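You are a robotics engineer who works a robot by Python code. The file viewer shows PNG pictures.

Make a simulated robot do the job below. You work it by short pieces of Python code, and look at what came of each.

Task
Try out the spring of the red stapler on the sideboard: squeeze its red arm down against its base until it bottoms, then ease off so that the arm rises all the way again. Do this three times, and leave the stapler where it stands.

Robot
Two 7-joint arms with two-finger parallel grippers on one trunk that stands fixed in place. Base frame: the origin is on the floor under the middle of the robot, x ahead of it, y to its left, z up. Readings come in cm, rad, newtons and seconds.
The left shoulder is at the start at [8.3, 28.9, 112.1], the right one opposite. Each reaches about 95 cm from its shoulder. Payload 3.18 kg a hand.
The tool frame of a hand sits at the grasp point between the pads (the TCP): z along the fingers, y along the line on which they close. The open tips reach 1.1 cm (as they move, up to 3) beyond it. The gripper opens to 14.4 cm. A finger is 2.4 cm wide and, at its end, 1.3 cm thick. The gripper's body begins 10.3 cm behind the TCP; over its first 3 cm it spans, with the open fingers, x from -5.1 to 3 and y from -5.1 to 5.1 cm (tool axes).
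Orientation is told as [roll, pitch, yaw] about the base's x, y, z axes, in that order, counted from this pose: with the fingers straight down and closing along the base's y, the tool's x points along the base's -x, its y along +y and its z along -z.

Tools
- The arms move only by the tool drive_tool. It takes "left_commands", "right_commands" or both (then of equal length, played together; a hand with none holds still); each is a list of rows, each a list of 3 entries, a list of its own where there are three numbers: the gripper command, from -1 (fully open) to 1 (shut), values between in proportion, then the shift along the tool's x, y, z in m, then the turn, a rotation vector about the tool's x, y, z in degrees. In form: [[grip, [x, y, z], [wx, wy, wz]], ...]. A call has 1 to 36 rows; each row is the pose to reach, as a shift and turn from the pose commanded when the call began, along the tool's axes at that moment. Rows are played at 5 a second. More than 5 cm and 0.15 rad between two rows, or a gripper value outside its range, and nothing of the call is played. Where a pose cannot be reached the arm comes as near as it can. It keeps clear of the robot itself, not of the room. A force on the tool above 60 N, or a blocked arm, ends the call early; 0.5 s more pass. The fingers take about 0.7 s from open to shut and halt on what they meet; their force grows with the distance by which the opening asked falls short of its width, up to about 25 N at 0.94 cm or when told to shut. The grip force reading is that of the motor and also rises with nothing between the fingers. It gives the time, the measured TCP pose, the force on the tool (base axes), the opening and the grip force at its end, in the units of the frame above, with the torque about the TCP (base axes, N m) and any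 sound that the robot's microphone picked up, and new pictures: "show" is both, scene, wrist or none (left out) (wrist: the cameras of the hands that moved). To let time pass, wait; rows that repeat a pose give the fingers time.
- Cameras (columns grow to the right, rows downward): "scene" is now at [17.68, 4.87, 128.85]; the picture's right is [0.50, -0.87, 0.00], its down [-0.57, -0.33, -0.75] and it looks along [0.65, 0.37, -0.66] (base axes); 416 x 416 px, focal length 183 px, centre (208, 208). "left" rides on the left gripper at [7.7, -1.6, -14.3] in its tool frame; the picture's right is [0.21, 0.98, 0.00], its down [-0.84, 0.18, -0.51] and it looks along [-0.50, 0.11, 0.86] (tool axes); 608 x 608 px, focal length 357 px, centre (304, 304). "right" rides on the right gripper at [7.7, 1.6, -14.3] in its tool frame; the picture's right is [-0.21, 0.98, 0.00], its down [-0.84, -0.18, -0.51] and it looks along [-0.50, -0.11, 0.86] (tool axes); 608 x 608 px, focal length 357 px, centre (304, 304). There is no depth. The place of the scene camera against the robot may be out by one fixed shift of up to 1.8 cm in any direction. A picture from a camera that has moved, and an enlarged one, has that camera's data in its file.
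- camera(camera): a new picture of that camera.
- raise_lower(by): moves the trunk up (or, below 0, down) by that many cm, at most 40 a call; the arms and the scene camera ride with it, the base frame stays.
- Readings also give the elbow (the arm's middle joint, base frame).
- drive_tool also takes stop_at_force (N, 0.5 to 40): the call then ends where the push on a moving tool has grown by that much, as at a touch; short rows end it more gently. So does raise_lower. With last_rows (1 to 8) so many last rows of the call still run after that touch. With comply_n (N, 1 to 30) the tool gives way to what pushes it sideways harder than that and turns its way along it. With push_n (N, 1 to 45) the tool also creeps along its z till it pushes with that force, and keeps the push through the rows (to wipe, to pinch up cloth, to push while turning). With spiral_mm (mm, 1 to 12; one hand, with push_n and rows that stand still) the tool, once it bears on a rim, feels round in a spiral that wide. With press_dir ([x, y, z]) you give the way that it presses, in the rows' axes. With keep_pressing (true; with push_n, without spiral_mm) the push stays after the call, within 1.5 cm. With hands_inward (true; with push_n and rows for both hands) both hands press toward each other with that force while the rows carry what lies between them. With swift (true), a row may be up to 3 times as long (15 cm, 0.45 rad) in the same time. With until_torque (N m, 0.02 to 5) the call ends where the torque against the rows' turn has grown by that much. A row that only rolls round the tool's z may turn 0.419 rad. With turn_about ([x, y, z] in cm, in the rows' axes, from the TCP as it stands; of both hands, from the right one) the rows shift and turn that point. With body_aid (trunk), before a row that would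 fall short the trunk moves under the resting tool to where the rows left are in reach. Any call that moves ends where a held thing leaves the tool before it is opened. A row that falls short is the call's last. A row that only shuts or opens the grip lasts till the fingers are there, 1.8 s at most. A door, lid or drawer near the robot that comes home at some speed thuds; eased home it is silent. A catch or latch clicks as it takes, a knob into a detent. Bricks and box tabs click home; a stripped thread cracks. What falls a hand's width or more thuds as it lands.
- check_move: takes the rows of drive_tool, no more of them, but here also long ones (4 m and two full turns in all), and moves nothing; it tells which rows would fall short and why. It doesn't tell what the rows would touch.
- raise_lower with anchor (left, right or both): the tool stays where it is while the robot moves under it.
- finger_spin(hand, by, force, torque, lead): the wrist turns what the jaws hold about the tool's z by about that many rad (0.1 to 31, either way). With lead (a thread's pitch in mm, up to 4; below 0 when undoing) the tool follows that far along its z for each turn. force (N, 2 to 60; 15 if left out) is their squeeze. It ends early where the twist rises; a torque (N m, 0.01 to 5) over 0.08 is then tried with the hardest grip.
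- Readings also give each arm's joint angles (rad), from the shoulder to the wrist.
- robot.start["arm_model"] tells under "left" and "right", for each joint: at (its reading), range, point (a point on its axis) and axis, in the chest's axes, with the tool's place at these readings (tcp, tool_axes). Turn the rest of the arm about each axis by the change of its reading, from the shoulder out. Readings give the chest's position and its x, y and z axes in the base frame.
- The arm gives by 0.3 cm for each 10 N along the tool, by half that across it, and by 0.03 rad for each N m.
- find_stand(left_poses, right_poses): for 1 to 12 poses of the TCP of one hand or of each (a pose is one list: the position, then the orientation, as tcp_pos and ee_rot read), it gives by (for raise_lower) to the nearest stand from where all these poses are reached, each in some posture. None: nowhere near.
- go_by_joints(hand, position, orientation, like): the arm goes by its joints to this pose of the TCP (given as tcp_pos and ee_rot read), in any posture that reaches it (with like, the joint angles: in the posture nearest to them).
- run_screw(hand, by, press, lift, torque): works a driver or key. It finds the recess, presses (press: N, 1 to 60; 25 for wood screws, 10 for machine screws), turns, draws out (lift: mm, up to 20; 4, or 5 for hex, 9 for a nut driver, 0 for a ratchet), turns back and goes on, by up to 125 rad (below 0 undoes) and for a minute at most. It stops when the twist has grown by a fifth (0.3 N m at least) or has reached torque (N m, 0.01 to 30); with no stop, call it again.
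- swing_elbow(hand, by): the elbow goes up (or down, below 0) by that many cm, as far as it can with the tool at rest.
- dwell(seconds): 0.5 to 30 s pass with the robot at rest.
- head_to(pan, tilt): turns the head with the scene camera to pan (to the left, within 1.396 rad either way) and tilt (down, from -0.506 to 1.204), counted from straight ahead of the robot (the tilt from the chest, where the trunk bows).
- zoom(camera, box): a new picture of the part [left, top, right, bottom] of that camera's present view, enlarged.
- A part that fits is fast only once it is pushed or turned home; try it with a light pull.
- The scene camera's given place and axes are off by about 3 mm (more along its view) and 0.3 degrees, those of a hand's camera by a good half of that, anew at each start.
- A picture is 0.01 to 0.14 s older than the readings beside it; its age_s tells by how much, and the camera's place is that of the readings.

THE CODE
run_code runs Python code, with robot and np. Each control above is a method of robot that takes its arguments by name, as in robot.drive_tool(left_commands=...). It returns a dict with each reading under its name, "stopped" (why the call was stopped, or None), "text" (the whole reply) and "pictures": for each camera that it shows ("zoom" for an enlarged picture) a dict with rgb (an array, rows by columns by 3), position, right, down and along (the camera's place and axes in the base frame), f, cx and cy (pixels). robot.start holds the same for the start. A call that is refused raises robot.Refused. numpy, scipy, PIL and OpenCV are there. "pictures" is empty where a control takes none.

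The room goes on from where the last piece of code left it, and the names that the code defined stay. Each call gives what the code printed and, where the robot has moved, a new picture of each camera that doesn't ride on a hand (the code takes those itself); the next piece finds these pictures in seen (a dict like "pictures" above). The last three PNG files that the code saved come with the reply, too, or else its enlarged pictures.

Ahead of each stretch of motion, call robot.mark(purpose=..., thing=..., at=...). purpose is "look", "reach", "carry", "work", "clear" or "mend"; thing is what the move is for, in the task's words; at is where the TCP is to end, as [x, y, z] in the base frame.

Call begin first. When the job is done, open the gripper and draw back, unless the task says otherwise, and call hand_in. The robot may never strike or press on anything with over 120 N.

Request:
begin()

```text
The code runs in /workdir/runs/start0.
clock: 0.0
left_tcp_pos: [39.33, 49.16, 109.35]
left_ee_rot: [-0.001, 0.001, 0.0]
left_wrist_force: [-0.1, 0.0, 0.8]
left_wrist_torque: [-0.02, -0.03, -0.02]
left_grip_width: 14.4
left_grasp_force: 0.1
left_joint angles: [0.367, 2.32, -0.07, 1.995, 2.845, -1.73, 0.794]
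left_elbow: [6.28, 55.51, 136.77]
right_tcp_pos: [49.49, -1.48, 106.07]
right_ee_rot: [-0.002, -0.001, 0.0]
right_wrist_force: [-0.9, 0.6, 0.8]
right_wrist_torque: [0.01, 0.01, 0.02]
right_grip_width: 14.37
right_grasp_force: 0.0
right_joint angles: [2.283, 0.215, -1.717, 1.611, -1.625, 1.862, -2.386]
right_elbow: [39.32, -33.5, 131.05]
trunk travel left (down, up): [-20.4, 16.5]
chest position: [6.17, 0.01, 112.48]
chest axes: [[0.9873, -0.0004, -0.159], [0.0004, 1.0, 0.0], [0.159, -0.0001, 0.9873]]
head pan, tilt: [0.524, 0.721]
at 0 s; pictures: scene
```

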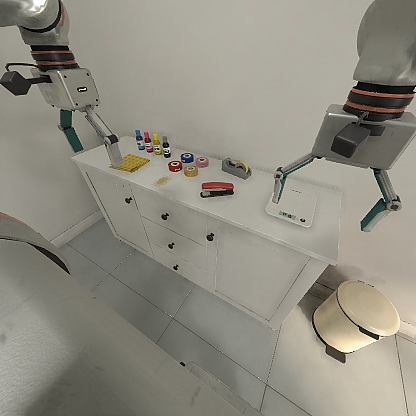

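```python
from PIL import Image
print(robot.start.keys())
print(robot.start['arm_model'])
z=robot.zoom(camera='scene',box=[180,155,250,225])
p=z['pictures']['zoom']
print({k:v for k,v in p.items() if k!='rgb'}, p['rgb'].shape)
Image.fromarray(p['rgb']).save('z.png')
zs0=p
l=robot.camera(camera='left'); r=robot.camera(camera='right')
l0=l['pictures']['left']; r0=r['pictures']['right']
Image.fromarray(l0['rgb']).save('l.png');Image.fromarray(r0['rgb']).save('r.png')
for p in (l0,r0): print({k:v for k,v in p.items() if k!='rgb'})
```

```text
dict_keys(['stopped', 'text', 'clock', 'left_tcp_pos', 'left_ee_rot', 'left_wrist_force', 'left_wrist_torque', 'left_grip_width', 'left_grasp_force', 'left_joint angles', 'left_elbow', 'right_tcp_pos', 'right_ee_rot', 'right_wrist_force', 'right_wrist_torque', 'right_grip_width', 'right_grasp_force', 'right_joint angles', 'right_elbow', 'trunk travel left (down, up)', 'chest position', 'chest axes', 'head pan, tilt', 'pictures', 'arm_model'])
{'left': {'at': [0.36739, 2.31902, -0.06929, 1.99474, 2.84401, -1.72927, 0.79412], 'range': [[-1.15192, 2.96706], [-0.40143, 2.56563], [-2.56563, 2.56563], [0.03491, 2.51327], [-2.86234, 2.86234], [-2.86234, 2.86234], [-3.00197, 3.00197]], 'point': [[2.0, 21.56, 0.0], [2.0, 28.86, 0.0], [-0.67, 36.86, 6.93], [-3.92, 55.68, 24.08], [6.99, 55.05, 26.53], [29.05, 49.15, 27.04], [29.93, 49.15, 21.61]], 'axis': [[0.0, -1.0, 0.0], [0.9333, 0.0, 0.3591], [0.2443, -0.7329, -0.6349], [0.198, 0.6787, -0.7072], [-0.9657, 0.2586, -0.0222], [-0.6895, -0.607, 0.3951], [-0.1594, -0.0005, 0.9872]], 'slides': [False, False, False, False, False, False, False], 'tcp': [33.05, 49.16, 2.26], 'tool_axes': [[-0.9872, 0.0003, -0.1593], [0.0002, 1.0, 0.0005], [0.1594, 0.0005, -0.9872]]}, 'right': {'at': [2.28254, 0.21468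, -1.71758, 1.61164, -1.62525, 1.86174, -2.38587], 'range': [[-1.15192, 2.96706], [-0.40143, 2.56563], [-2.56563, 2.56563], [0.03491, 2.51327], [-2.86234, 2.86234], [-2.86234, 2.86234], [-3.00197, 3.00197]], 'point': [[2.0, -21.56, 0.0], [2.0, -28.86, 0.0], [10.08, -31.18, 6.97], [29.73, -33.59, 23.31], [34.49, -23.65, 25.32], [39.62, -1.39, 25.33], [40.5, -1.39, 19.9]], 'axis': [[0.0, -1.0, 0.0], [0.6531, 0.0, -0.7572], [0.7399, -0.213, 0.6381], [-0.6225, 0.143, 0.7694], [0.2247, 0.9744, 0.0007], [-0.5065, 0.6305, -0.5881], [0.159, 0.0001, -0.9873]], 'slides': [False, False, False, False, False, False, False], 'tcp': [43.61, -1.39, 0.55], 'tool_axes': [[-0.9873, 0.0006, -0.159], [0.0005, 1.0, 0.0001], [0.159, 0.0001, -0.9873]]}}
{'position': array([ 17.68,   4.87, 128.85]), 'right': array([ 0.4993, -0.8665,  0.    ]), 'down': array([-0.5723, -0.3298, -0.7508]), 'along': array([ 0.6506,  0.3748, -0.6605]), 'f': 1087.8, 'cx': 166.4, 'cy': 315.0, 'age_s': 0.054} (416, 416, 3)
{'position': array([ 31.59,  47.45, 123.68]), 'right': array([-2.106e-01,  9.776e-01,  4.000e-04]), 'down': array([0.8427, 0.1813, 0.507 ]), 'along': array([ 0.4955,  0.1071, -0.8619]), 'f': 356.9, 'cx': 304.0, 'cy': 304.0, 'age_s': 0.041}
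{'position': array([ 41.81,   0.28, 120.37]), 'right': array([ 2.076e-01,  9.782e-01, -5.000e-04]), 'down': array([ 0.8421, -0.1785,  0.5088]), 'along': array([ 0.4977, -0.1061, -0.8609]), 'f': 356.9, 'cx': 304.0, 'cy': 304.0, 'age_s': 0.049}
at 0 s; pictures: z.png, l.png, r.png
```

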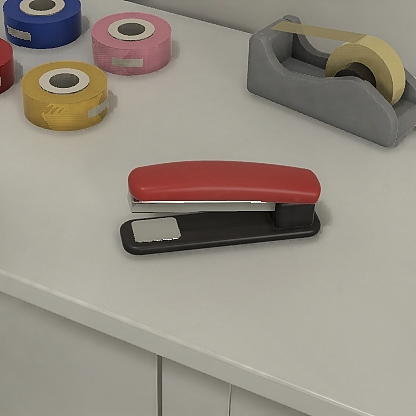

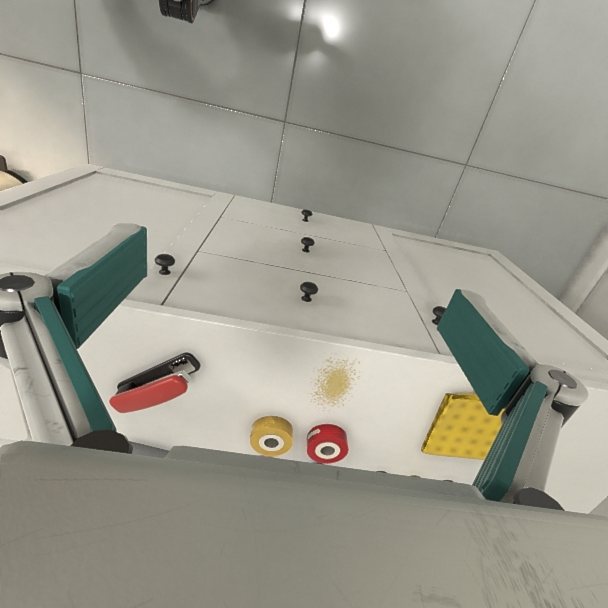

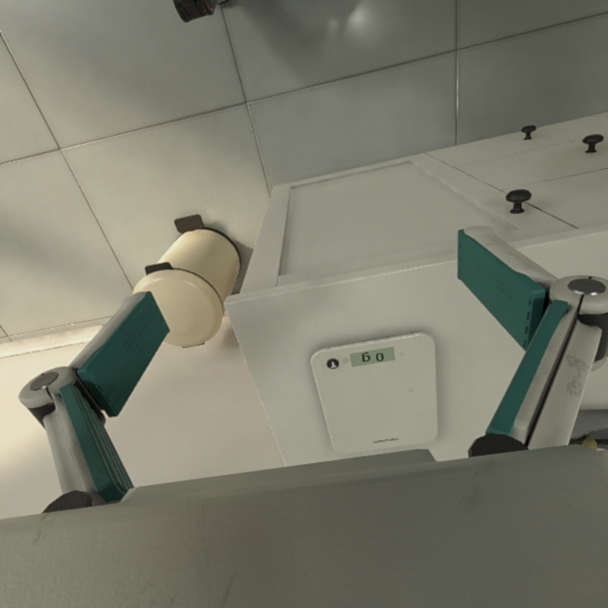

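```python
z=robot.zoom(camera='scene',box=[195,170,240,215]); zs1=z['pictures']['zoom']
Image.fromarray(zs1['rgb']).resize((1248,1248),Image.LANCZOS).save('z.png')
z=robot.zoom(camera='left',box=[100,325,210,435]); zl1=z['pictures']['zoom']
Image.fromarray(zl1['rgb']).resize((1216,1216),Image.LANCZOS).save('l.png')
for p in (zs1,zl1): print({k:v for k,v in p.items() if k!='rgb'},p['rgb'].shape)
```

```text
{'position': array([ 17.68,   4.87, 128.85]), 'right': array([ 0.4993, -0.8665,  0.    ]), 'down': array([-0.5723, -0.3298, -0.7508]), 'along': array([ 0.6506,  0.3748, -0.6605]), 'f': 1692.1, 'cx': 120.2, 'cy': 351.3, 'age_s': 0.054} (416, 416, 3)
{'position': array([ 31.59,  47.45, 123.68]), 'right': array([-2.106e-01,  9.776e-01,  4.000e-04]), 'down': array([0.8427, 0.1813, 0.507 ]), 'along': array([ 0.4955,  0.1071, -0.8619]), 'f': 1972.9, 'cx': 1127.6, 'cy': -116.1, 'age_s': 0.041} (608, 608, 3)
at 0 s; pictures: z.png, l.png
```

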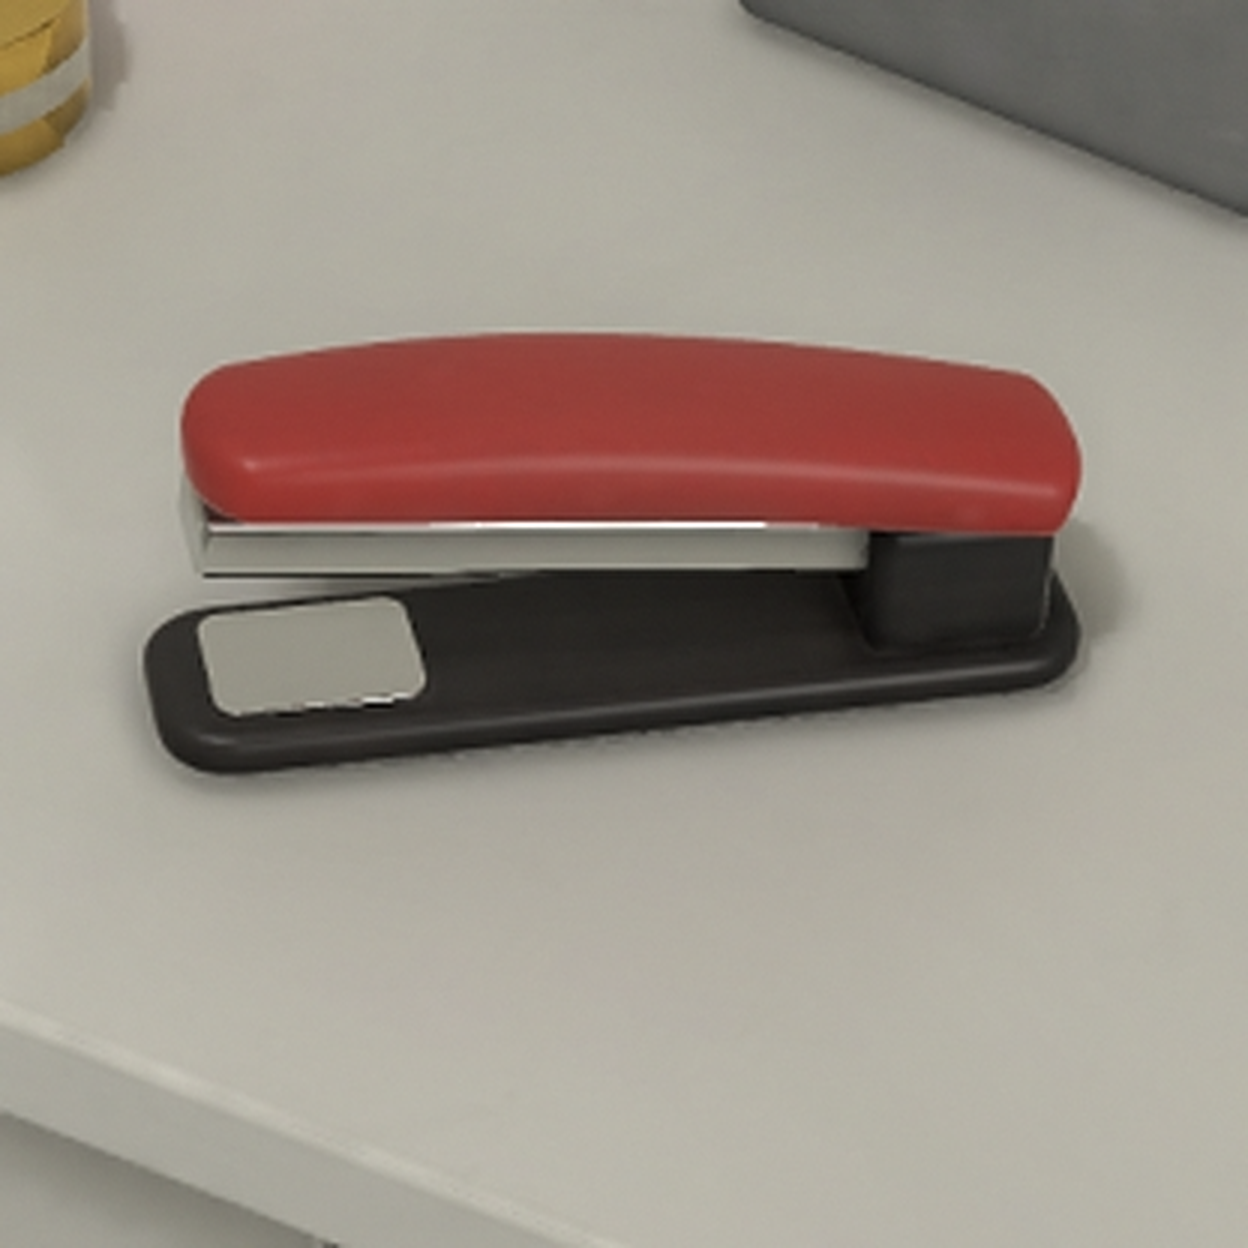

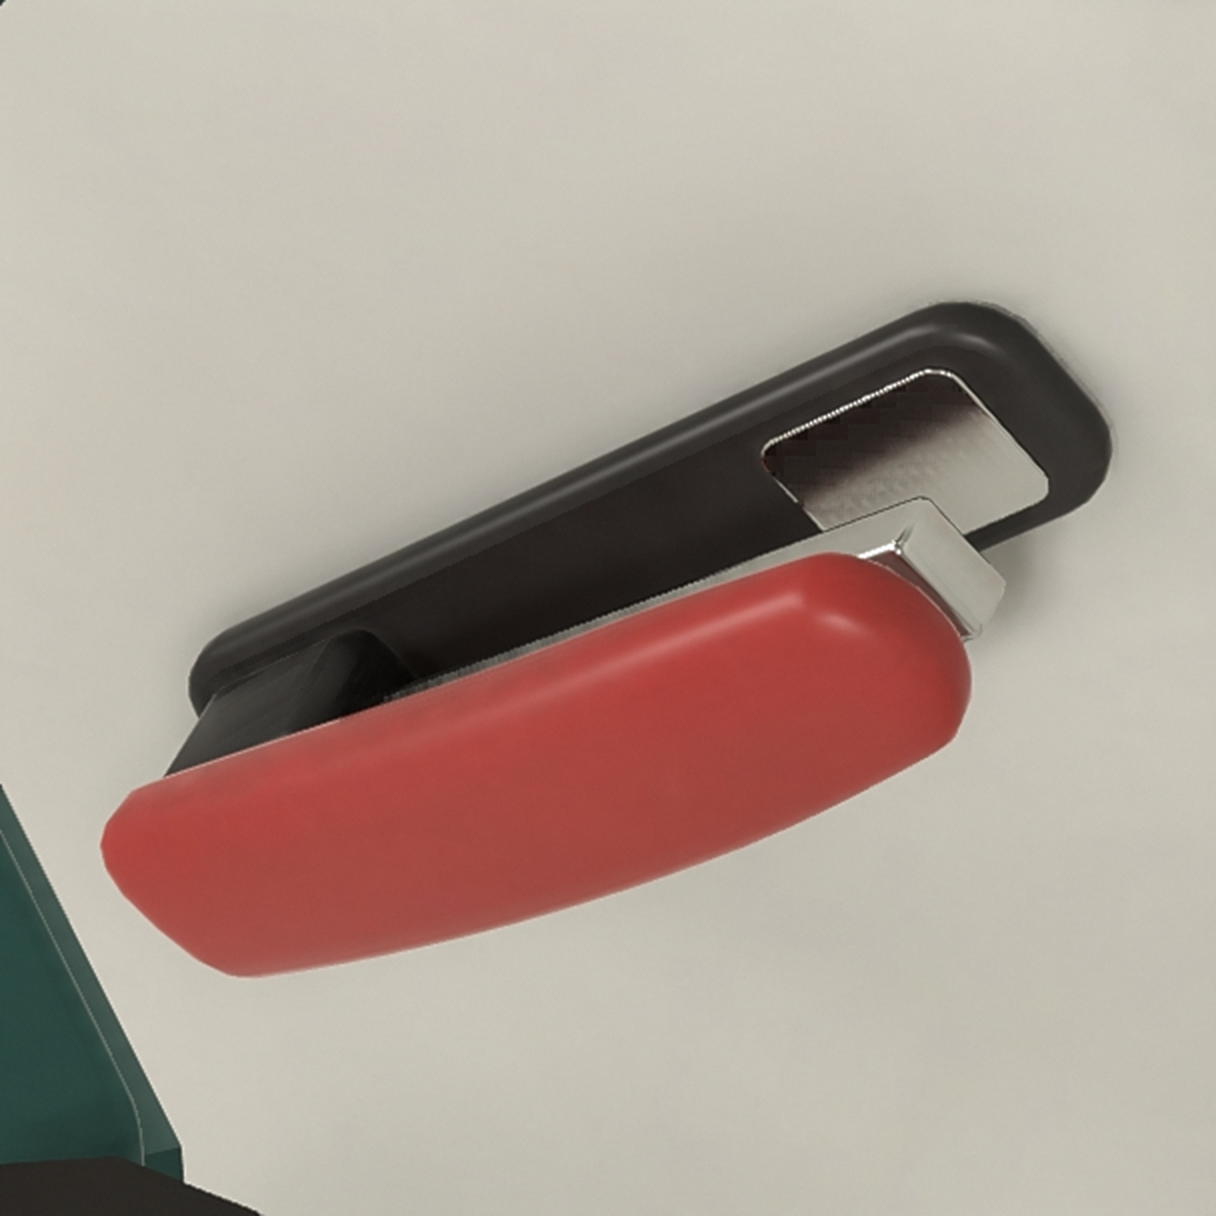

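```python
def ray(p,u,v,s=1):
    u/=s; v/=s
    d=p['along']+p['right']*(u-p['cx'])/p['f']+p['down']*(v-p['cy'])/p['f']
    return np.array(p['position'],float), d/np.linalg.norm(d)
def tri(*rays):
    A=np.zeros((3,3));b=np.zeros(3)
    for o,d in rays:
        M=np.eye(3)-np.outer(d,d);A+=M;b+=M@o
    x=np.linalg.solve(A,b)
    return x,[round(float(np.linalg.norm(np.cross(x-o,d))),2) for o,d in rays]
def proj(p,X,s=1):
    d=np.array(X)-p['position']; z=d@p['along']
    return np.array([p['cx']+p['f']*(d@p['right'])/z,p['cy']+p['f']*(d@p['down'])/z])*s
np.set_printoptions(precision=3,suppress=True)
pts={'anvil near front':((227,714),(940,367)),'anvil near back':((426,698),(760,448)),'anvil far front':((197,617),(1053,493)),'mag bottom near':((204,576),(922,496)),'mag top near':((207,527),(899,545))}
for k,(a,b) in pts.items(): print(k,tri(ray(zs1,*a,3),ray(zl1,*b,2)))
a=robot.zoom(camera='scene',box=[155,205,225,275])['pictures']['zoom']
b=robot.zoom(camera='left',box=[145,160,335,350])['pictures']['zoom']
c=robot.zoom(camera='right',box=[490,110,608,228])['pictures']['zoom']
ka,kb,kc=a,b,c
for n,p in zip('abc',(a,b,c)): Image.fromarray(p['rgb']).save(n+'.png')
```

```text
anvil near front (array([69.159, 37.105, 81.799]), [0.43, 0.43])
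anvil near back (array([71.133, 34.738, 81.734]), [0.39, 0.39])
anvil far front (array([71.032, 38.756, 81.827]), [0.4, 0.4])
mag bottom near (array([69.332, 37.542, 84.108]), [0.41, 0.41])
mag top near (array([69.405, 37.504, 84.974]), [0.4, 0.4])
at 0 s; pictures: a.png, b.png, c.png
```

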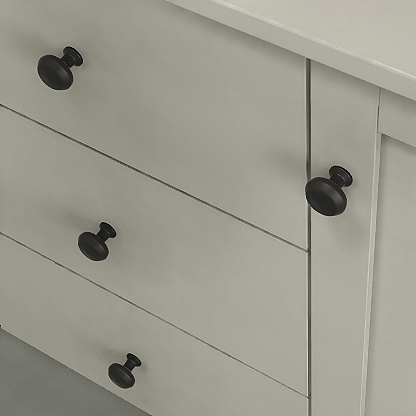

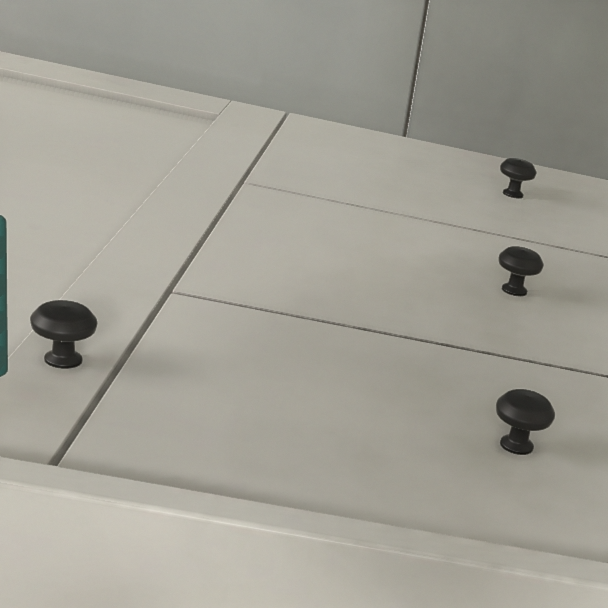

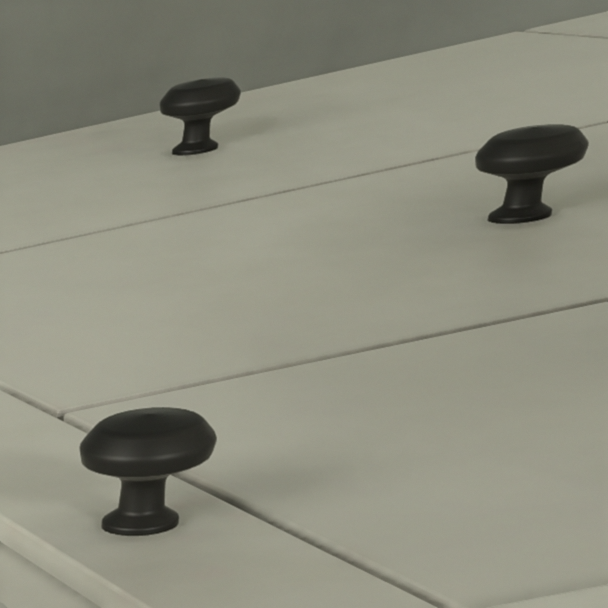

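```python
from scipy.optimize import least_squares
K={'door':((326,196),(64,320.5),(148,442)),'mid':((93,246),(521,261.5),(532,151)),'low':((121.5,375.5),(518,169),(200.5,98.5)),'top':((55,72),(525.5,409.5),None)}
Xs=[]
for k,(a,b,c) in K.items():
    if c is None: continue
    X,e=tri(ray(kb,*b),ray(kc,*c)); o,d=ray(ka,*a)
    off=(X-o)-d*((X-o)@d)
    print(k,X,e,off)
def res(s):
    r=[]
    for k,(a,b,c) in K.items():
        o,d=ray(ka,*a); rs=[(o+s,d),ray(kb,*b)]+([ray(kc,*c)] if c else [])
        X,_=tri(*rs)
        for o,d in rs: r+=list(np.cross(X-o,d))
    for k,(a,b) in pts.items():
        o,d=ray(zs1,*a,3); rs=[(o+s,d),ray(zl1,*b,2)]
        X,_=tri(*rs)
        for o,d in rs: r+=list(np.cross(X-o,d)*0.5)
    return np.array(r+list(0.1*s))
sh=least_squares(res,np.zeros(3)).x; print(sh,np.abs(res(sh)).max())
def rs_(p,u,v,s=1):
    o,d=ray(p,u,v,s); return o+sh,d
for k,(a,b) in pts.items(): print(k,tri(rs_(zs1,*a,3),ray(zl1,*b,2)))
```

```text
door [61.347 28.976 65.953] [0.14, 0.14] [-0.837 -0.606 -0.842]
mid [61.336 54.82  42.525] [0.17, 0.17] [-1.129 -0.456 -0.86 ]
low [61.258 54.748 19.02 ] [0.26, 0.26] [-1.301 -0.634 -0.829]
[-1.679 -1.057  0.197] 0.2674222524174965
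anvil near front (array([69.467, 37.008, 80.789]), [0.02, 0.02])
anvil near back (array([71.515, 34.588, 80.698]), [0.04, 0.04])
anvil far front (array([71.349, 38.691, 80.854]), [0.03, 0.03])
mag bottom near (array([69.617, 37.458, 83.183]), [0.02, 0.02])
mag top near (array([69.683, 37.421, 84.078]), [0.03, 0.03])
at 0 s; pictures: none, as the robot has not moved
```

```python
def onz(r,z): o,d=r; return o+d*(z-o[2])/d[2]
print('mag far bottom',onz(ray(zl1,1006,582,2),83.18),'top',onz(ray(zl1,975,635,2),84.08))
for z in (79.8,80.1):
    a=onz(rs_(zs1,240,773,3),z);b=onz(rs_(zs1,1030,688,3),z);print(a,b,np.degrees(np.arctan2(*(b-a)[1::-1])))
    a=onz(ray(zl1,925,308,2),z);b=onz(ray(zl1,228,627,2),z);print(a,b,np.degrees(np.arctan2(*(b-a)[1::-1])))
import cv2
def redmask(p):
    im=p['rgb'].astype(int); return ((im[...,0]-im[...,1]>35)&(im[...,0]-im[...,2]>35)&(np.abs(im[...,1]-im[...,2])<25))
ms,ml=redmask(zs1),redmask(zl1)
mc=(onz(ray(zl1,1006,582,2),83.18)+np.array([69.617,37.458,83.183]))/2
print(mc)
```

```text
mag far bottom [70.949 38.628 83.18 ] top [71.107 38.469 84.08 ]
[69.341 36.724 79.8  ] [77.536 26.903 79.8  ] -50.15749337987316
[69.338 36.508 79.8  ] [77.542 26.688 79.8  ] -50.1269393893637
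[69.016 36.524 80.1  ] [77.161 26.763 80.1  ] -50.15749337987309
[69.08  36.583 80.1  ] [77.228 26.83  80.1  ] -50.12693938936376
[70.283 38.043 83.181]
at 0 s; pictures: none, as the robot has not moved
```

```python
th=np.radians(-50.14); e=np.array([np.cos(th),np.sin(th),0]); n=np.array([-np.sin(th),np.cos(th),0]); O=np.array([70.3,38.03,0])
def onlat(r,l):
    o,d=r; t=(l-(o-O)@n)/(d@n); X=o+t*d; return np.array([(X-O)@e,X[2]])
print('mag bottom',[onlat(rs_(zs1,*q,3),-0.89) for q in [(204,576),(865,570)]])
print('red lower edge',[onlat(rs_(zs1,*q,3),-1.4) for q in [(245,521),(600,521),(1040,533)]])
for q in [(230,365),(300,351),(400,339),(500,332),(600,332),(700,339),(800,347),(900,359),(1020,373)]: print('scene far',onlat(rs_(zs1,*q,3),1.1))
for q in [(950,742),(850,797),(750,845),(650,880),(550,910),(450,938),(350,960),(250,977)]: print('left far',onlat(ray(zl1,*q,2),1.1))
for q in [(252,465),(400,464),(500,460),(600,461),(800,472),(1050,492)]: print('near hl',onlat(rs_(zs1,*q,3),-1.2))
print('base ends',onlat(rs_(zs1,150,700,3),0),onlat(rs_(zs1,1080,630,3),-0.9),'block',onlat(rs_(zs1,880,650,3),-1.3),onlat(rs_(zs1,1045,630,3),-1.3))
from scipy.spatial.transform import Rotation as Rot
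R0=np.diag([-1.,1,-1])
def Rof(rpy): return Rot.from_euler('xyz',rpy).as_matrix()@R0
P=O+2.2*e
yaw=th+np.pi/2
print(P,yaw)
print(robot.find_stand(left_poses=[[P[0],P[1],z,0,0,yaw] for z in (93,86)])['text'])
```

```text
mag bottom [array([-0.011, 83.16 ]), array([10.491, 81.965])]
red lower edge [array([ 0.565, 84.473]), array([ 6.061, 83.803]), array([13.127, 82.712])]
scene far [ 0.743 85.618]
scene far [ 1.831 85.749]
scene far [ 3.388 85.791]
scene far [ 4.954 85.741]
scene far [ 6.533 85.563]
scene far [ 8.132 85.254]
scene far [ 9.748 84.923]
scene far [11.387 84.513]
scene far [13.38  84.022]
left far [ 0.094 85.929]
left far [ 1.609 86.201]
left far [ 3.195 86.324]
left far [ 4.923 86.164]
left far [ 6.741 85.888]
left far [ 8.629 85.56 ]
left far [10.645 85.083]
left far [12.798 84.47 ]
near hl [ 0.716 85.341]
near hl [ 2.976 85.089]
near hl [ 4.517 84.979]
near hl [ 6.072 84.775]
near hl [ 9.233 84.195]
near hl [13.288 83.333]
base ends [-0.8   80.209] [14.148 80.333] block [10.719 80.669] [13.42  80.718]
[71.71  36.341  0.   ] 0.6956882398449397
by: -20.0
at 0 s; pictures: scene
```

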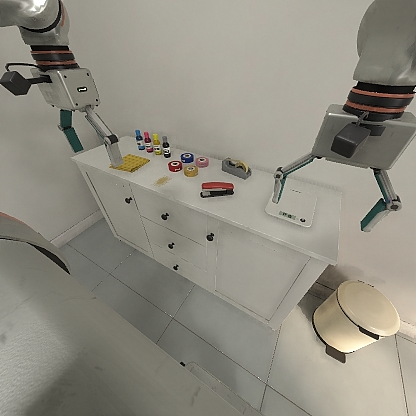

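```python
st=robot.start
def row(cur_p,cur_R,p,R,g):
    return [float(g),(cur_R.T@(np.array(p)-cur_p)/100).tolist(),np.degrees(Rot.from_matrix(cur_R.T@R).as_rotvec()).tolist()]
for hand in ('left','right'):
    cp=np.array(st[hand+'_tcp_pos']);cR=Rof(st[hand+'_ee_rot'])
    for yw in (yaw,th):
        R=Rof([0,0,yw])
        rows=[row(cp,cR,[P[0],P[1],z],R,1) for z in (93,89,86)]
        print(hand,round(yw,2),robot.check_move(**{hand+'_commands':rows})['text'])
        print('   ',robot.find_stand(**{hand+'_poses':[[P[0],P[1],z,0,0,yw] for z in (92,86)]})['text'])
```

```text
left 0.7 left hand would fall short: row 3 (row 3: joint 1, 2 at its end (1 is at the shoulder); short by 2.0 cm and 0.0 rad; another posture of the arm reaches the last pose; with body_aid the robot looks for a place from which the rows are in reach)
    by: -20.0
left -0.88 left hand would fall short: row 3 (row 3: joint 1, 2 at its end (1 is at the shoulder); short by 2.0 cm and 0.0 rad; another posture of the arm reaches the last pose; with body_aid the robot looks for a place from which the rows are in reach)
    by: -20.0
right 0.7 right hand would fall short: row 1, 2, 3 (row 1: the arm would meet the robot's body; short by 28.7 cm and 0.436 rad; no clear posture reaches the last pose from here; with body_aid the robot looks for a place from which the rows are in reach)
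    by: None
right -0.88 right hand would fall short: row 1, 2, 3 (row 1: the arm would meet the robot's body; short by 29.7 cm and 0.559 rad; no clear posture reaches the last pose from here; with body_aid the robot looks for a place from which the rows are in reach)
    by: None
at 0 s; pictures: scene
```

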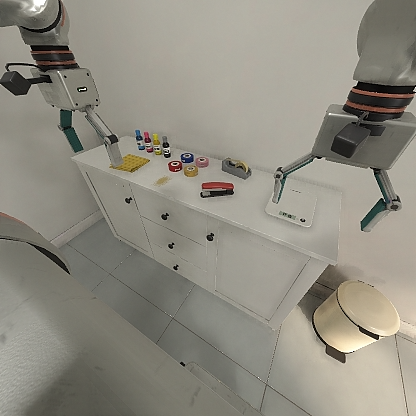

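```python
M=st['arm_model']['left']
def fk(q,cpos,cax,M=M):
    T=np.eye(4); ptsj=[]
    for i in range(7):
        a=np.array(M['axis'][i]);p=np.array(M['point'][i])
        ptsj.append(T[:3,:3]@p+T[:3,3])
        Rm=Rot.from_rotvec(a/np.linalg.norm(a)*(q[i]-M['at'][i])).as_matrix()
        A=np.eye(4);A[:3,:3]=Rm;A[:3,3]=p-Rm@p;T=T@A
    C=np.array(cax).T
    p=C@(T[:3,:3]@M['tcp']+T[:3,3])+cpos; R=C@T[:3,:3]@np.array(M['tool_axes']).T
    return p,R,[C@x+cpos for x in ptsj]
cpos=np.array(st['chest position']);cax=st['chest axes']
print(fk(M['at'],cpos,cax))
lo,hi=np.array(M['range']).T
def ik(p,R,q0,cpos=cpos,cax=cax,w=0.05):
    def f(q):
        a,b,_=fk(q,cpos,cax); return np.r_[a-p,30*Rot.from_matrix(b.T@R).as_rotvec(),w*(q-q0)]
    s=least_squares(f,np.clip(q0,lo+1e-3,hi-1e-3),bounds=(lo,hi)); return s.x,np.linalg.norm(s.fun[:6])
q=np.array(M['at']); cp=np.array(st['left_tcp_pos']);cR=Rof(st['left_ee_rot'])
for t in np.linspace(0,1,8):
    q,er=ik(cp+(np.r_[P[:2],93]-cp)*t,Rof([0,0,yaw*t]),q); print(q,round(er,2),fk(q,cpos,cax)[2][3])
for z in (89,86,85):
    q,er=ik(np.r_[P[:2],z],Rof([0,0,yaw]),q); print(z,q,round(er,2),fk(q,cpos,cax)[2][3])
for z in (100,93,89,87,86,85):
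    print(z,robot.find_stand(left_poses=[[P[0],P[1],z,0,0,yaw]])['text'])
```

```text
(array([ 39.179,  49.157, 109.456]), array([[-1.   ,  0.001,  0.   ],
       [ 0.001,  1.   ,  0.001],
       [-0.   ,  0.   , -1.   ]]), [array([  8.153,  21.569, 112.162]), array([  8.156,  28.869, 112.162]), array([  6.625,  36.87 , 119.429]), array([  6.151,  55.689, 136.877]), array([ 17.312,  55.055, 137.562]), array([ 39.17 ,  49.146, 134.558]), array([ 39.176,  49.146, 129.057])])
[ 0.361  2.318 -0.067  1.992  2.841 -1.726  0.794] 0.0 [  6.32   55.719 136.858]
[ 0.152  2.358  0.034  1.934  2.799 -1.588  0.855] 0.0 [ 11.508  54.475 137.994]
[-0.043  2.423  0.116  1.852  2.788 -1.47   0.909] 0.0 [ 16.785  52.551 138.599]
[-0.22   2.501  0.181  1.746  2.805 -1.382  0.961] 0.0 [ 21.971  50.176 138.418]
[-0.388  2.566  0.253  1.615  2.826 -1.343  1.037] 0.0 [ 26.869  48.025 137.003]
[-0.58   2.566  0.423  1.456  2.773 -1.403  1.204] 0.0 [ 31.315  47.602 133.304]
[-0.802  2.566  0.664  1.262  2.685 -1.522  1.39 ] 0.0 [ 35.472  47.059 128.2  ]
[-1.149  2.566  1.205  1.012  2.445 -1.818  1.653] 0.0 [ 39.472  46.224 119.398]
89 [-1.152  2.566  1.086  1.05   2.434 -1.662  1.586] 0.26 [ 39.498  46.352 118.963]
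86 [-1.152  2.566  0.998  1.085  2.425 -1.541  1.54 ] 0.68 [ 39.486  46.469 118.713]
85 [-1.152  2.566  0.97   1.097  2.422 -1.501  1.526] 0.87 [ 39.479  46.51  118.635]
100 by: -10.0
93 by: -20.0
89 by: -20.0
87 by: -20.0
86 by: -20.0
85 by: -20.0
at 0 s; pictures: scene
```

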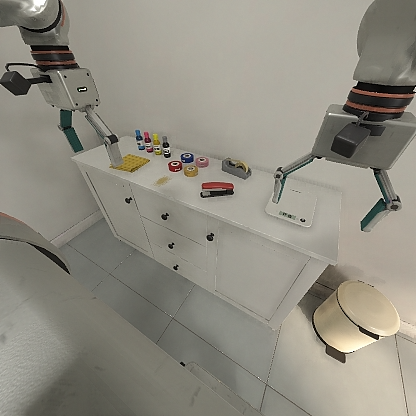

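```python
for dz,dx,bow in [(-14,0,0),(-14,4,0.15),(-14,8,0.3),(-20,0,0),(-20,8,0.3)]:
    c2=cpos+[dx,0,dz]; ax2=(Rot.from_euler('y',bow).as_matrix()@np.array(cax).T).T
    q=np.array(M['at']); p0=cp+[0,0,dz]
    for t in np.linspace(0,1,8): q,er=ik(p0+(np.r_[P[:2],92]-p0)*t,Rof([0,0,yaw*t]),q,c2,ax2)
    q2,er2=ik(np.r_[P[:2],85.5],Rof([0,0,yaw]),q,c2,ax2)
    print(dz,dx,bow,q,round(er,2),q2,round(er2,2),fk(q2,c2,ax2)[2][3])
q,er=ik(np.r_[P[:2],85.5],Rof([0,0,yaw]),np.array([2,.5,-2,1.1,2.4,-1.5,1.5]));print(q,er,fk(q,cpos,cax)[2][3])
```

```text
-14 0 0 [-1.119  2.566  1.57   0.946  2.509 -2.287  1.912] 1.32 [-1.152  2.566  1.425  0.966  2.456 -2.08   1.786] 0.24 [ 39.413  46.078 105.978]
-14 4 0.15 [-0.676  2.566  1.004  1.091  2.742 -1.971  1.729] 0.0 [-0.754  2.516  1.005  1.194  2.609 -1.816  1.702] 0.0 [ 40.062  48.012 111.476]
-14 8 0.3 [-0.311  2.566  0.706  1.3    2.834 -1.764  1.633] 0.0 [-0.385  2.526  0.699  1.394  2.7   -1.605  1.614] 0.0 [ 40.652  48.238 116.299]
-20 0 0 [-1.03   2.566  1.571  0.93   2.6   -2.382  1.971] 2.81 [-1.126  2.566  1.571  0.947  2.501 -2.279  1.907] 1.21 [ 39.092  46.05  101.221]
-20 8 0.3 [-0.378  2.532  0.98   1.175  2.862 -2.093  1.832] 0.0 [-0.454  2.464  0.992  1.309  2.708 -1.933  1.81 ] 0.0 [ 40.766  49.641 108.561]
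[ 1.945  0.558 -2.091  1.03   2.414 -1.585  1.545] 2.167535433131468e-05 [ 40.071  45.808 117.525]
at 0 s; pictures: none, as the robot has not moved
```

```python
for x in (56,60,64,68,72,76,80,84):
    print(x,[robot.find_stand(left_poses=[[x,P[1],z,0,0,yaw]])['text'] for z in (92,86)])
```

```text
56 ['by: 0.0', 'by: 0.0']
60 ['by: 0.0', 'by: 0.0']
64 ['by: 0.0', 'by: 0.0']
68 ['by: -10.0', 'by: -10.0']
72 ['by: -20.0', 'by: -20.0']
76 ['by: -20.0', 'by: -20.0']
80 ['by: -20.0', 'by: -20.0']
84 ['by: None', 'by: None']
at 0 s; pictures: scene
```

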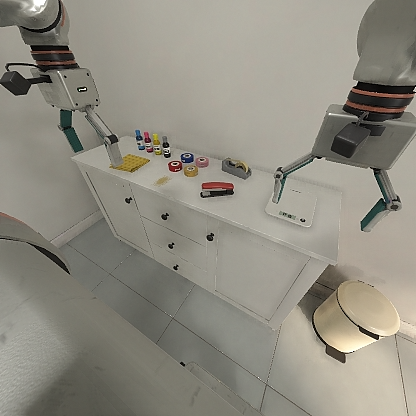

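```python
robot.mark(purpose='reach',thing='red stapler',at=[float(P[0]),float(P[1]),92.0])
r=robot.raise_lower(by=-15); print(r['text'])
cp=np.array(r['left_tcp_pos']);cR=Rof(r['left_ee_rot'])
Rt=Rof([0,0,yaw])
print(robot.check_move(left_commands=[row(cp,cR,[P[0],P[1],z],Rt,1) for z in (92,89,86,84.5)])['text'])
```

```text
clock: 2.5
left_tcp_pos: [42.47, 49.21, 86.21]
left_ee_rot: [0.001, 0.286, -0.001]
left_wrist_force: [0.4, 0.1, 0.9]
left_wrist_torque: [0.03, 0.02, 0.01]
left_grip_width: 14.4
left_grasp_force: 0.0
left_joint angles: [0.819, 2.222, -0.136, 2.103, 2.855, -1.887, 0.944]
left_elbow: [17.87, 57.98, 118.0]
right_tcp_pos: [49.49, -1.39, 90.97]
right_ee_rot: [0.003, 0.0, -0.003]
right_wrist_force: [-0.1, 0.2, -0.4]
right_wrist_torque: [-0.01, 0.02, -0.03]
right_grip_width: 14.37
right_grasp_force: 0.0
right_joint angles: [2.756, 0.258, -1.51, 1.881, -1.682, 1.943, -2.126]
right_elbow: [49.27, -35.3, 113.85]
trunk travel left (down, up): [-5.4, 31.5]
chest position: [16.24, -0.02, 97.5]
chest axes: [[0.7758, -0.0001, -0.631], [0.0, 1.0, -0.0001], [0.631, 0.0001, 0.7758]]
head pan, tilt: [0.524, 0.721]
the left hand was carried 3.2 cm aside
left hand would fall short: row 1 (row 1: joint 5 at its end (1 is at the shoulder); short by 30.7 cm and 0.716 rad; another posture of the arm reaches the last pose; with body_aid the robot looks for a place from which the rows are in reach)
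at 2 s; pictures: scene
```

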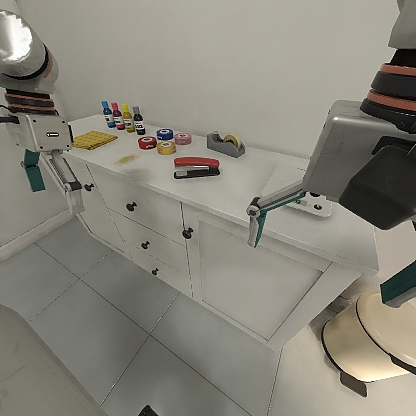

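```python
r1=r
cpos2=np.array(r['chest position']);cax2=r['chest axes'];qn=np.array(r['left_joint angles'])
print(fk(qn,cpos2,cax2)[0])
for z in (94,92,86):
    q,er=ik(np.r_[P[:2],z],Rt,qn,cpos2,cax2);print(z,q,er,fk(q,cpos2,cax2)[2][3])
from scipy.spatial.transform import Slerp
def path(cp,cR,tp,tR,N,zf=lambda s:s,rf=lambda s:s,g0=-1,g1=1):
    sl=Slerp([0,1],Rot.from_matrix([cR,tR]));rows=[];ps=[]
    for i in range(1,N+1):
        t=i/N;s=3*t*t-2*t**3
        p=cp+(np.array(tp)-cp)*s;p[2]=cp[2]+(tp[2]-cp[2])*zf(s)
        R=sl(np.clip(rf(s),0,1)).as_matrix()
        rows.append(row(cp,cR,p,R,g0+(g1-g0)*min(1,t*1.6)));ps.append((p,R))
    return rows,ps
for name,zf,rf in [('lin',lambda s:s,lambda s:s),('rot late',lambda s:s,lambda s:s*s),('both late',lambda s:3*s*s-2*s**3,lambda s:s*s)]:
    rows,ps=path(cp,cR,[P[0],P[1],92.5],Rt,16,zf,rf)
    print(name,robot.check_move(left_commands=rows)['text'])
zs2=robot.zoom(camera='scene',box=[168,140,226,198])['pictures']['zoom']
Image.fromarray(zs2['rgb']).resize((1248,1248),Image.LANCZOS).save('z.png')
print({k:v for k,v in zs2.items() if k!='rgb'})
for X in ([69.467,37.008,80.789],[71.515,34.588,80.698],[69.617,37.458,83.183]): print(proj(zs2,np.array(X)-sh,3))
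```

```text
[42.508 49.234 86.299]
94 [-0.04   2.531  0.762  1.326  2.862 -1.872  1.715] 0.0006974662448509933 [ 40.038  47.932 118.026]
92 [-0.014  2.557  0.659  1.364  2.862 -1.757  1.638] 0.0005177631415340771 [ 39.846  47.325 118.733]
86 [-0.039  2.566  0.56   1.457  2.785 -1.545  1.555] 0.0003106292902060341 [ 40.554  47.269 118.064]
lin left hand would fall short: row 3, 5, 6 (row 3: joint 5 at its end (1 is at the shoulder); short by 0.8 cm and 0.017 rad; another posture of the arm reaches the last pose; with body_aid the robot looks for a place from which the rows are in reach)
rot late left hand would fall short: row 2, 3, 4, 5, 6, 7, 8, 9, 10, 11 (row 2: joint 5 at its end (1 is at the shoulder); short by 0.7 cm and 0.0 rad; another posture of the arm reaches the last pose; with body_aid the robot looks for a place from which the rows are in reach)
both late left hand would fall short: row 3, 4, 5, 6, 7, 8, 9, 10, 11 (row 3: joint 5 at its end (1 is at the shoulder); short by 0.8 cm and 0.017 rad; another posture of the arm reaches the last pose; with body_aid the robot looks for a place from which the rows are in reach)
{'position': array([ 33.06,   4.89, 110.85]), 'right': array([ 0.5  , -0.866, -0.   ]), 'down': array([-0.572, -0.33 , -0.751]), 'along': array([ 0.65 ,  0.375, -0.661]), 'f': 1312.8, 'cx': 286.9, 'cy': 487.7, 'age_s': 0.053}
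[192.463 771.792]
[411.054 756.756]
[154.524 612.354]
at 2 s; pictures: scene, z.png
```

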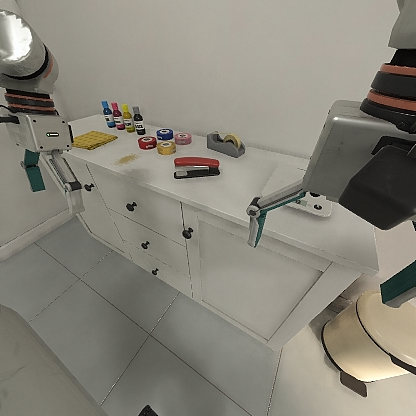

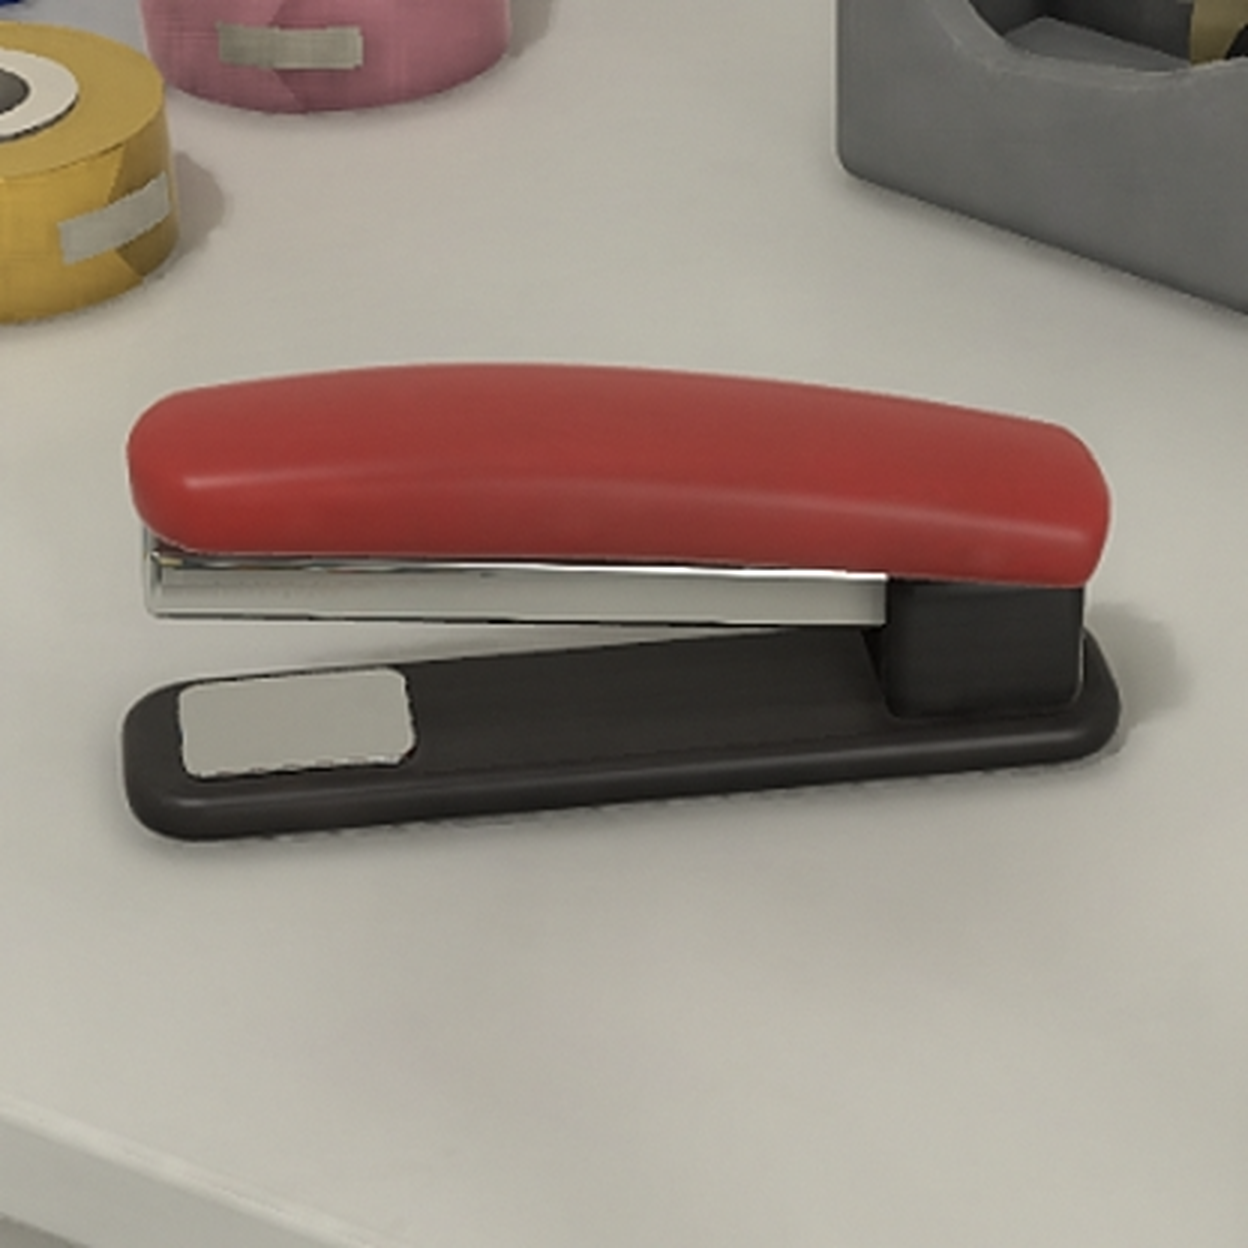

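```python
tp=np.r_[P[:2],92.5]
def ikm(p,R,q0):
    def f(q):
        a,b,_=fk(q,cpos2,cax2); return np.r_[a-p,30*Rot.from_matrix(b.T@R).as_rotvec(),0.02*(q-q0),0.5*np.maximum(0,q-(hi-0.12))]
    return least_squares(f,np.clip(q0,lo+1e-3,hi-1e-3),bounds=(lo,hi)).x
qt=ikm(tp,Rt,qn);print(qt)
N=16;rows=[]
p0,Rm0,_=fk(qn,cpos2,cax2);p1,Rm1,_=fk(qt,cpos2,cax2)
for i in range(1,N+1):
    t=i/N;s=3*t*t-2*t**3
    p,R,_=fk(qn+(qt-qn)*s,cpos2,cax2)
    p=p+(cp-p0)*(1-s)+(tp-p1)*s
    R=Rot.from_matrix(R).as_matrix() if i<N else Rt
    print(p,Rot.from_matrix(R@R0).as_euler('xyz'))
    rows.append(row(cp,cR,p,R,-1+2*min(1,t*1.5)))
print(robot.check_move(left_commands=rows+[row(cp,cR,[P[0],P[1],z],Rt,1) for z in (91,90,89,88,87,86,85,84.5)])['text'])
```

```text
[-0.162  2.445  0.975  1.355  2.756 -1.973  1.848]
[42.823 49.281 86.378] [0.012 0.279 0.011]
[43.827 49.449 86.851] [0.035 0.267 0.04 ]
[45.402 49.614 87.573] [0.066 0.247 0.084]
[47.467 49.652 88.475] [0.101 0.218 0.135]
[49.93  49.445 89.473] [0.133 0.181 0.192]
[52.68  48.9   90.475] [0.158 0.139 0.249]
[55.59  47.974 91.387] [0.17  0.095 0.306]
[58.524 46.682 92.135] [0.17  0.053 0.362]
[61.347 45.099 92.672] [0.157 0.018 0.419]
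[63.946 43.343 92.985] [ 0.133 -0.007  0.474]
[66.234 41.555 93.094] [ 0.103 -0.021  0.529]
[68.154 39.876 93.042] [ 0.072 -0.024  0.581]
[69.677 38.429 92.89 ] [ 0.043 -0.019  0.626]
[70.788 37.31  92.707] [ 0.02  -0.011  0.663]
[71.473 36.593 92.558] [ 0.005 -0.003  0.687]
[71.71  36.341 92.5  ] [0.    0.    0.696]
every row is in reach
at 2 s; pictures: scene
```

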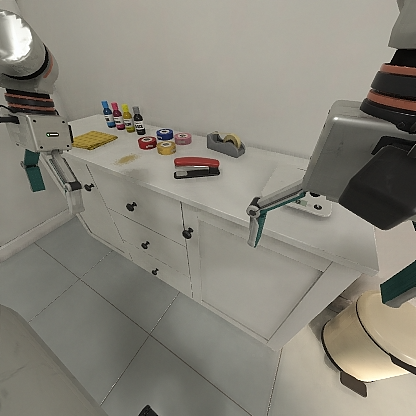

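```python
robot.mark(purpose='reach',thing='red arm of the stapler',at=tp.tolist())
r=robot.drive_tool(left_commands=rows,show='wrist'); print(r['text'])
l2=r['pictures']['left'];Image.fromarray(l2['rgb']).save('l.png')
zs3=robot.zoom(camera='scene',box=[160,125,230,195])['pictures']['zoom']
Image.fromarray(zs3['rgb']).resize((1248,1248),Image.LANCZOS).save('z.png')
zl3=robot.zoom(camera='left',box=[90,120,390,420])['pictures']['zoom']
Image.fromarray(zl3['rgb']).resize((1216,1216),Image.LANCZOS).save('zl.png')
```

```text
clock: 6.2
left_tcp_pos: [71.63, 36.22, 92.24]
left_ee_rot: [0.003, -0.001, 0.695]
left_wrist_force: [-0.1, -0.3, -0.1]
left_wrist_torque: [0.0, 0.01, 0.03]
left_grip_width: 0.0
left_grasp_force: 20.3
left_joint angles: [-0.173, 2.436, 1.009, 1.365, 2.745, -1.997, 1.876]
left_elbow: [41.13, 50.3, 114.36]
right_tcp_pos: [49.57, -1.38, 90.96]
right_ee_rot: [0.003, 0.002, -0.003]
right_wrist_force: [-0.1, 0.5, -1.2]
right_wrist_torque: [0.02, 0.04, 0.01]
right_grip_width: 14.37
right_grasp_force: 0.1
right_joint angles: [2.763, 0.258, -1.506, 1.878, -1.681, 1.948, -2.129]
right_elbow: [49.39, -35.15, 113.74]
left joints allow a turn about the tool's z of: [5.585, -1.222]
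trunk travel left (down, up): [-5.4, 31.5]
chest position: [16.43, -0.14, 97.42]
chest axes: [[0.7724, -0.0001, -0.6351], [0.0, 1.0, -0.0001], [0.6351, 0.0, 0.7724]]
head pan, tilt: [0.524, 0.721]
at 6 s; pictures: scene, l.png, z.png, zl.png
```

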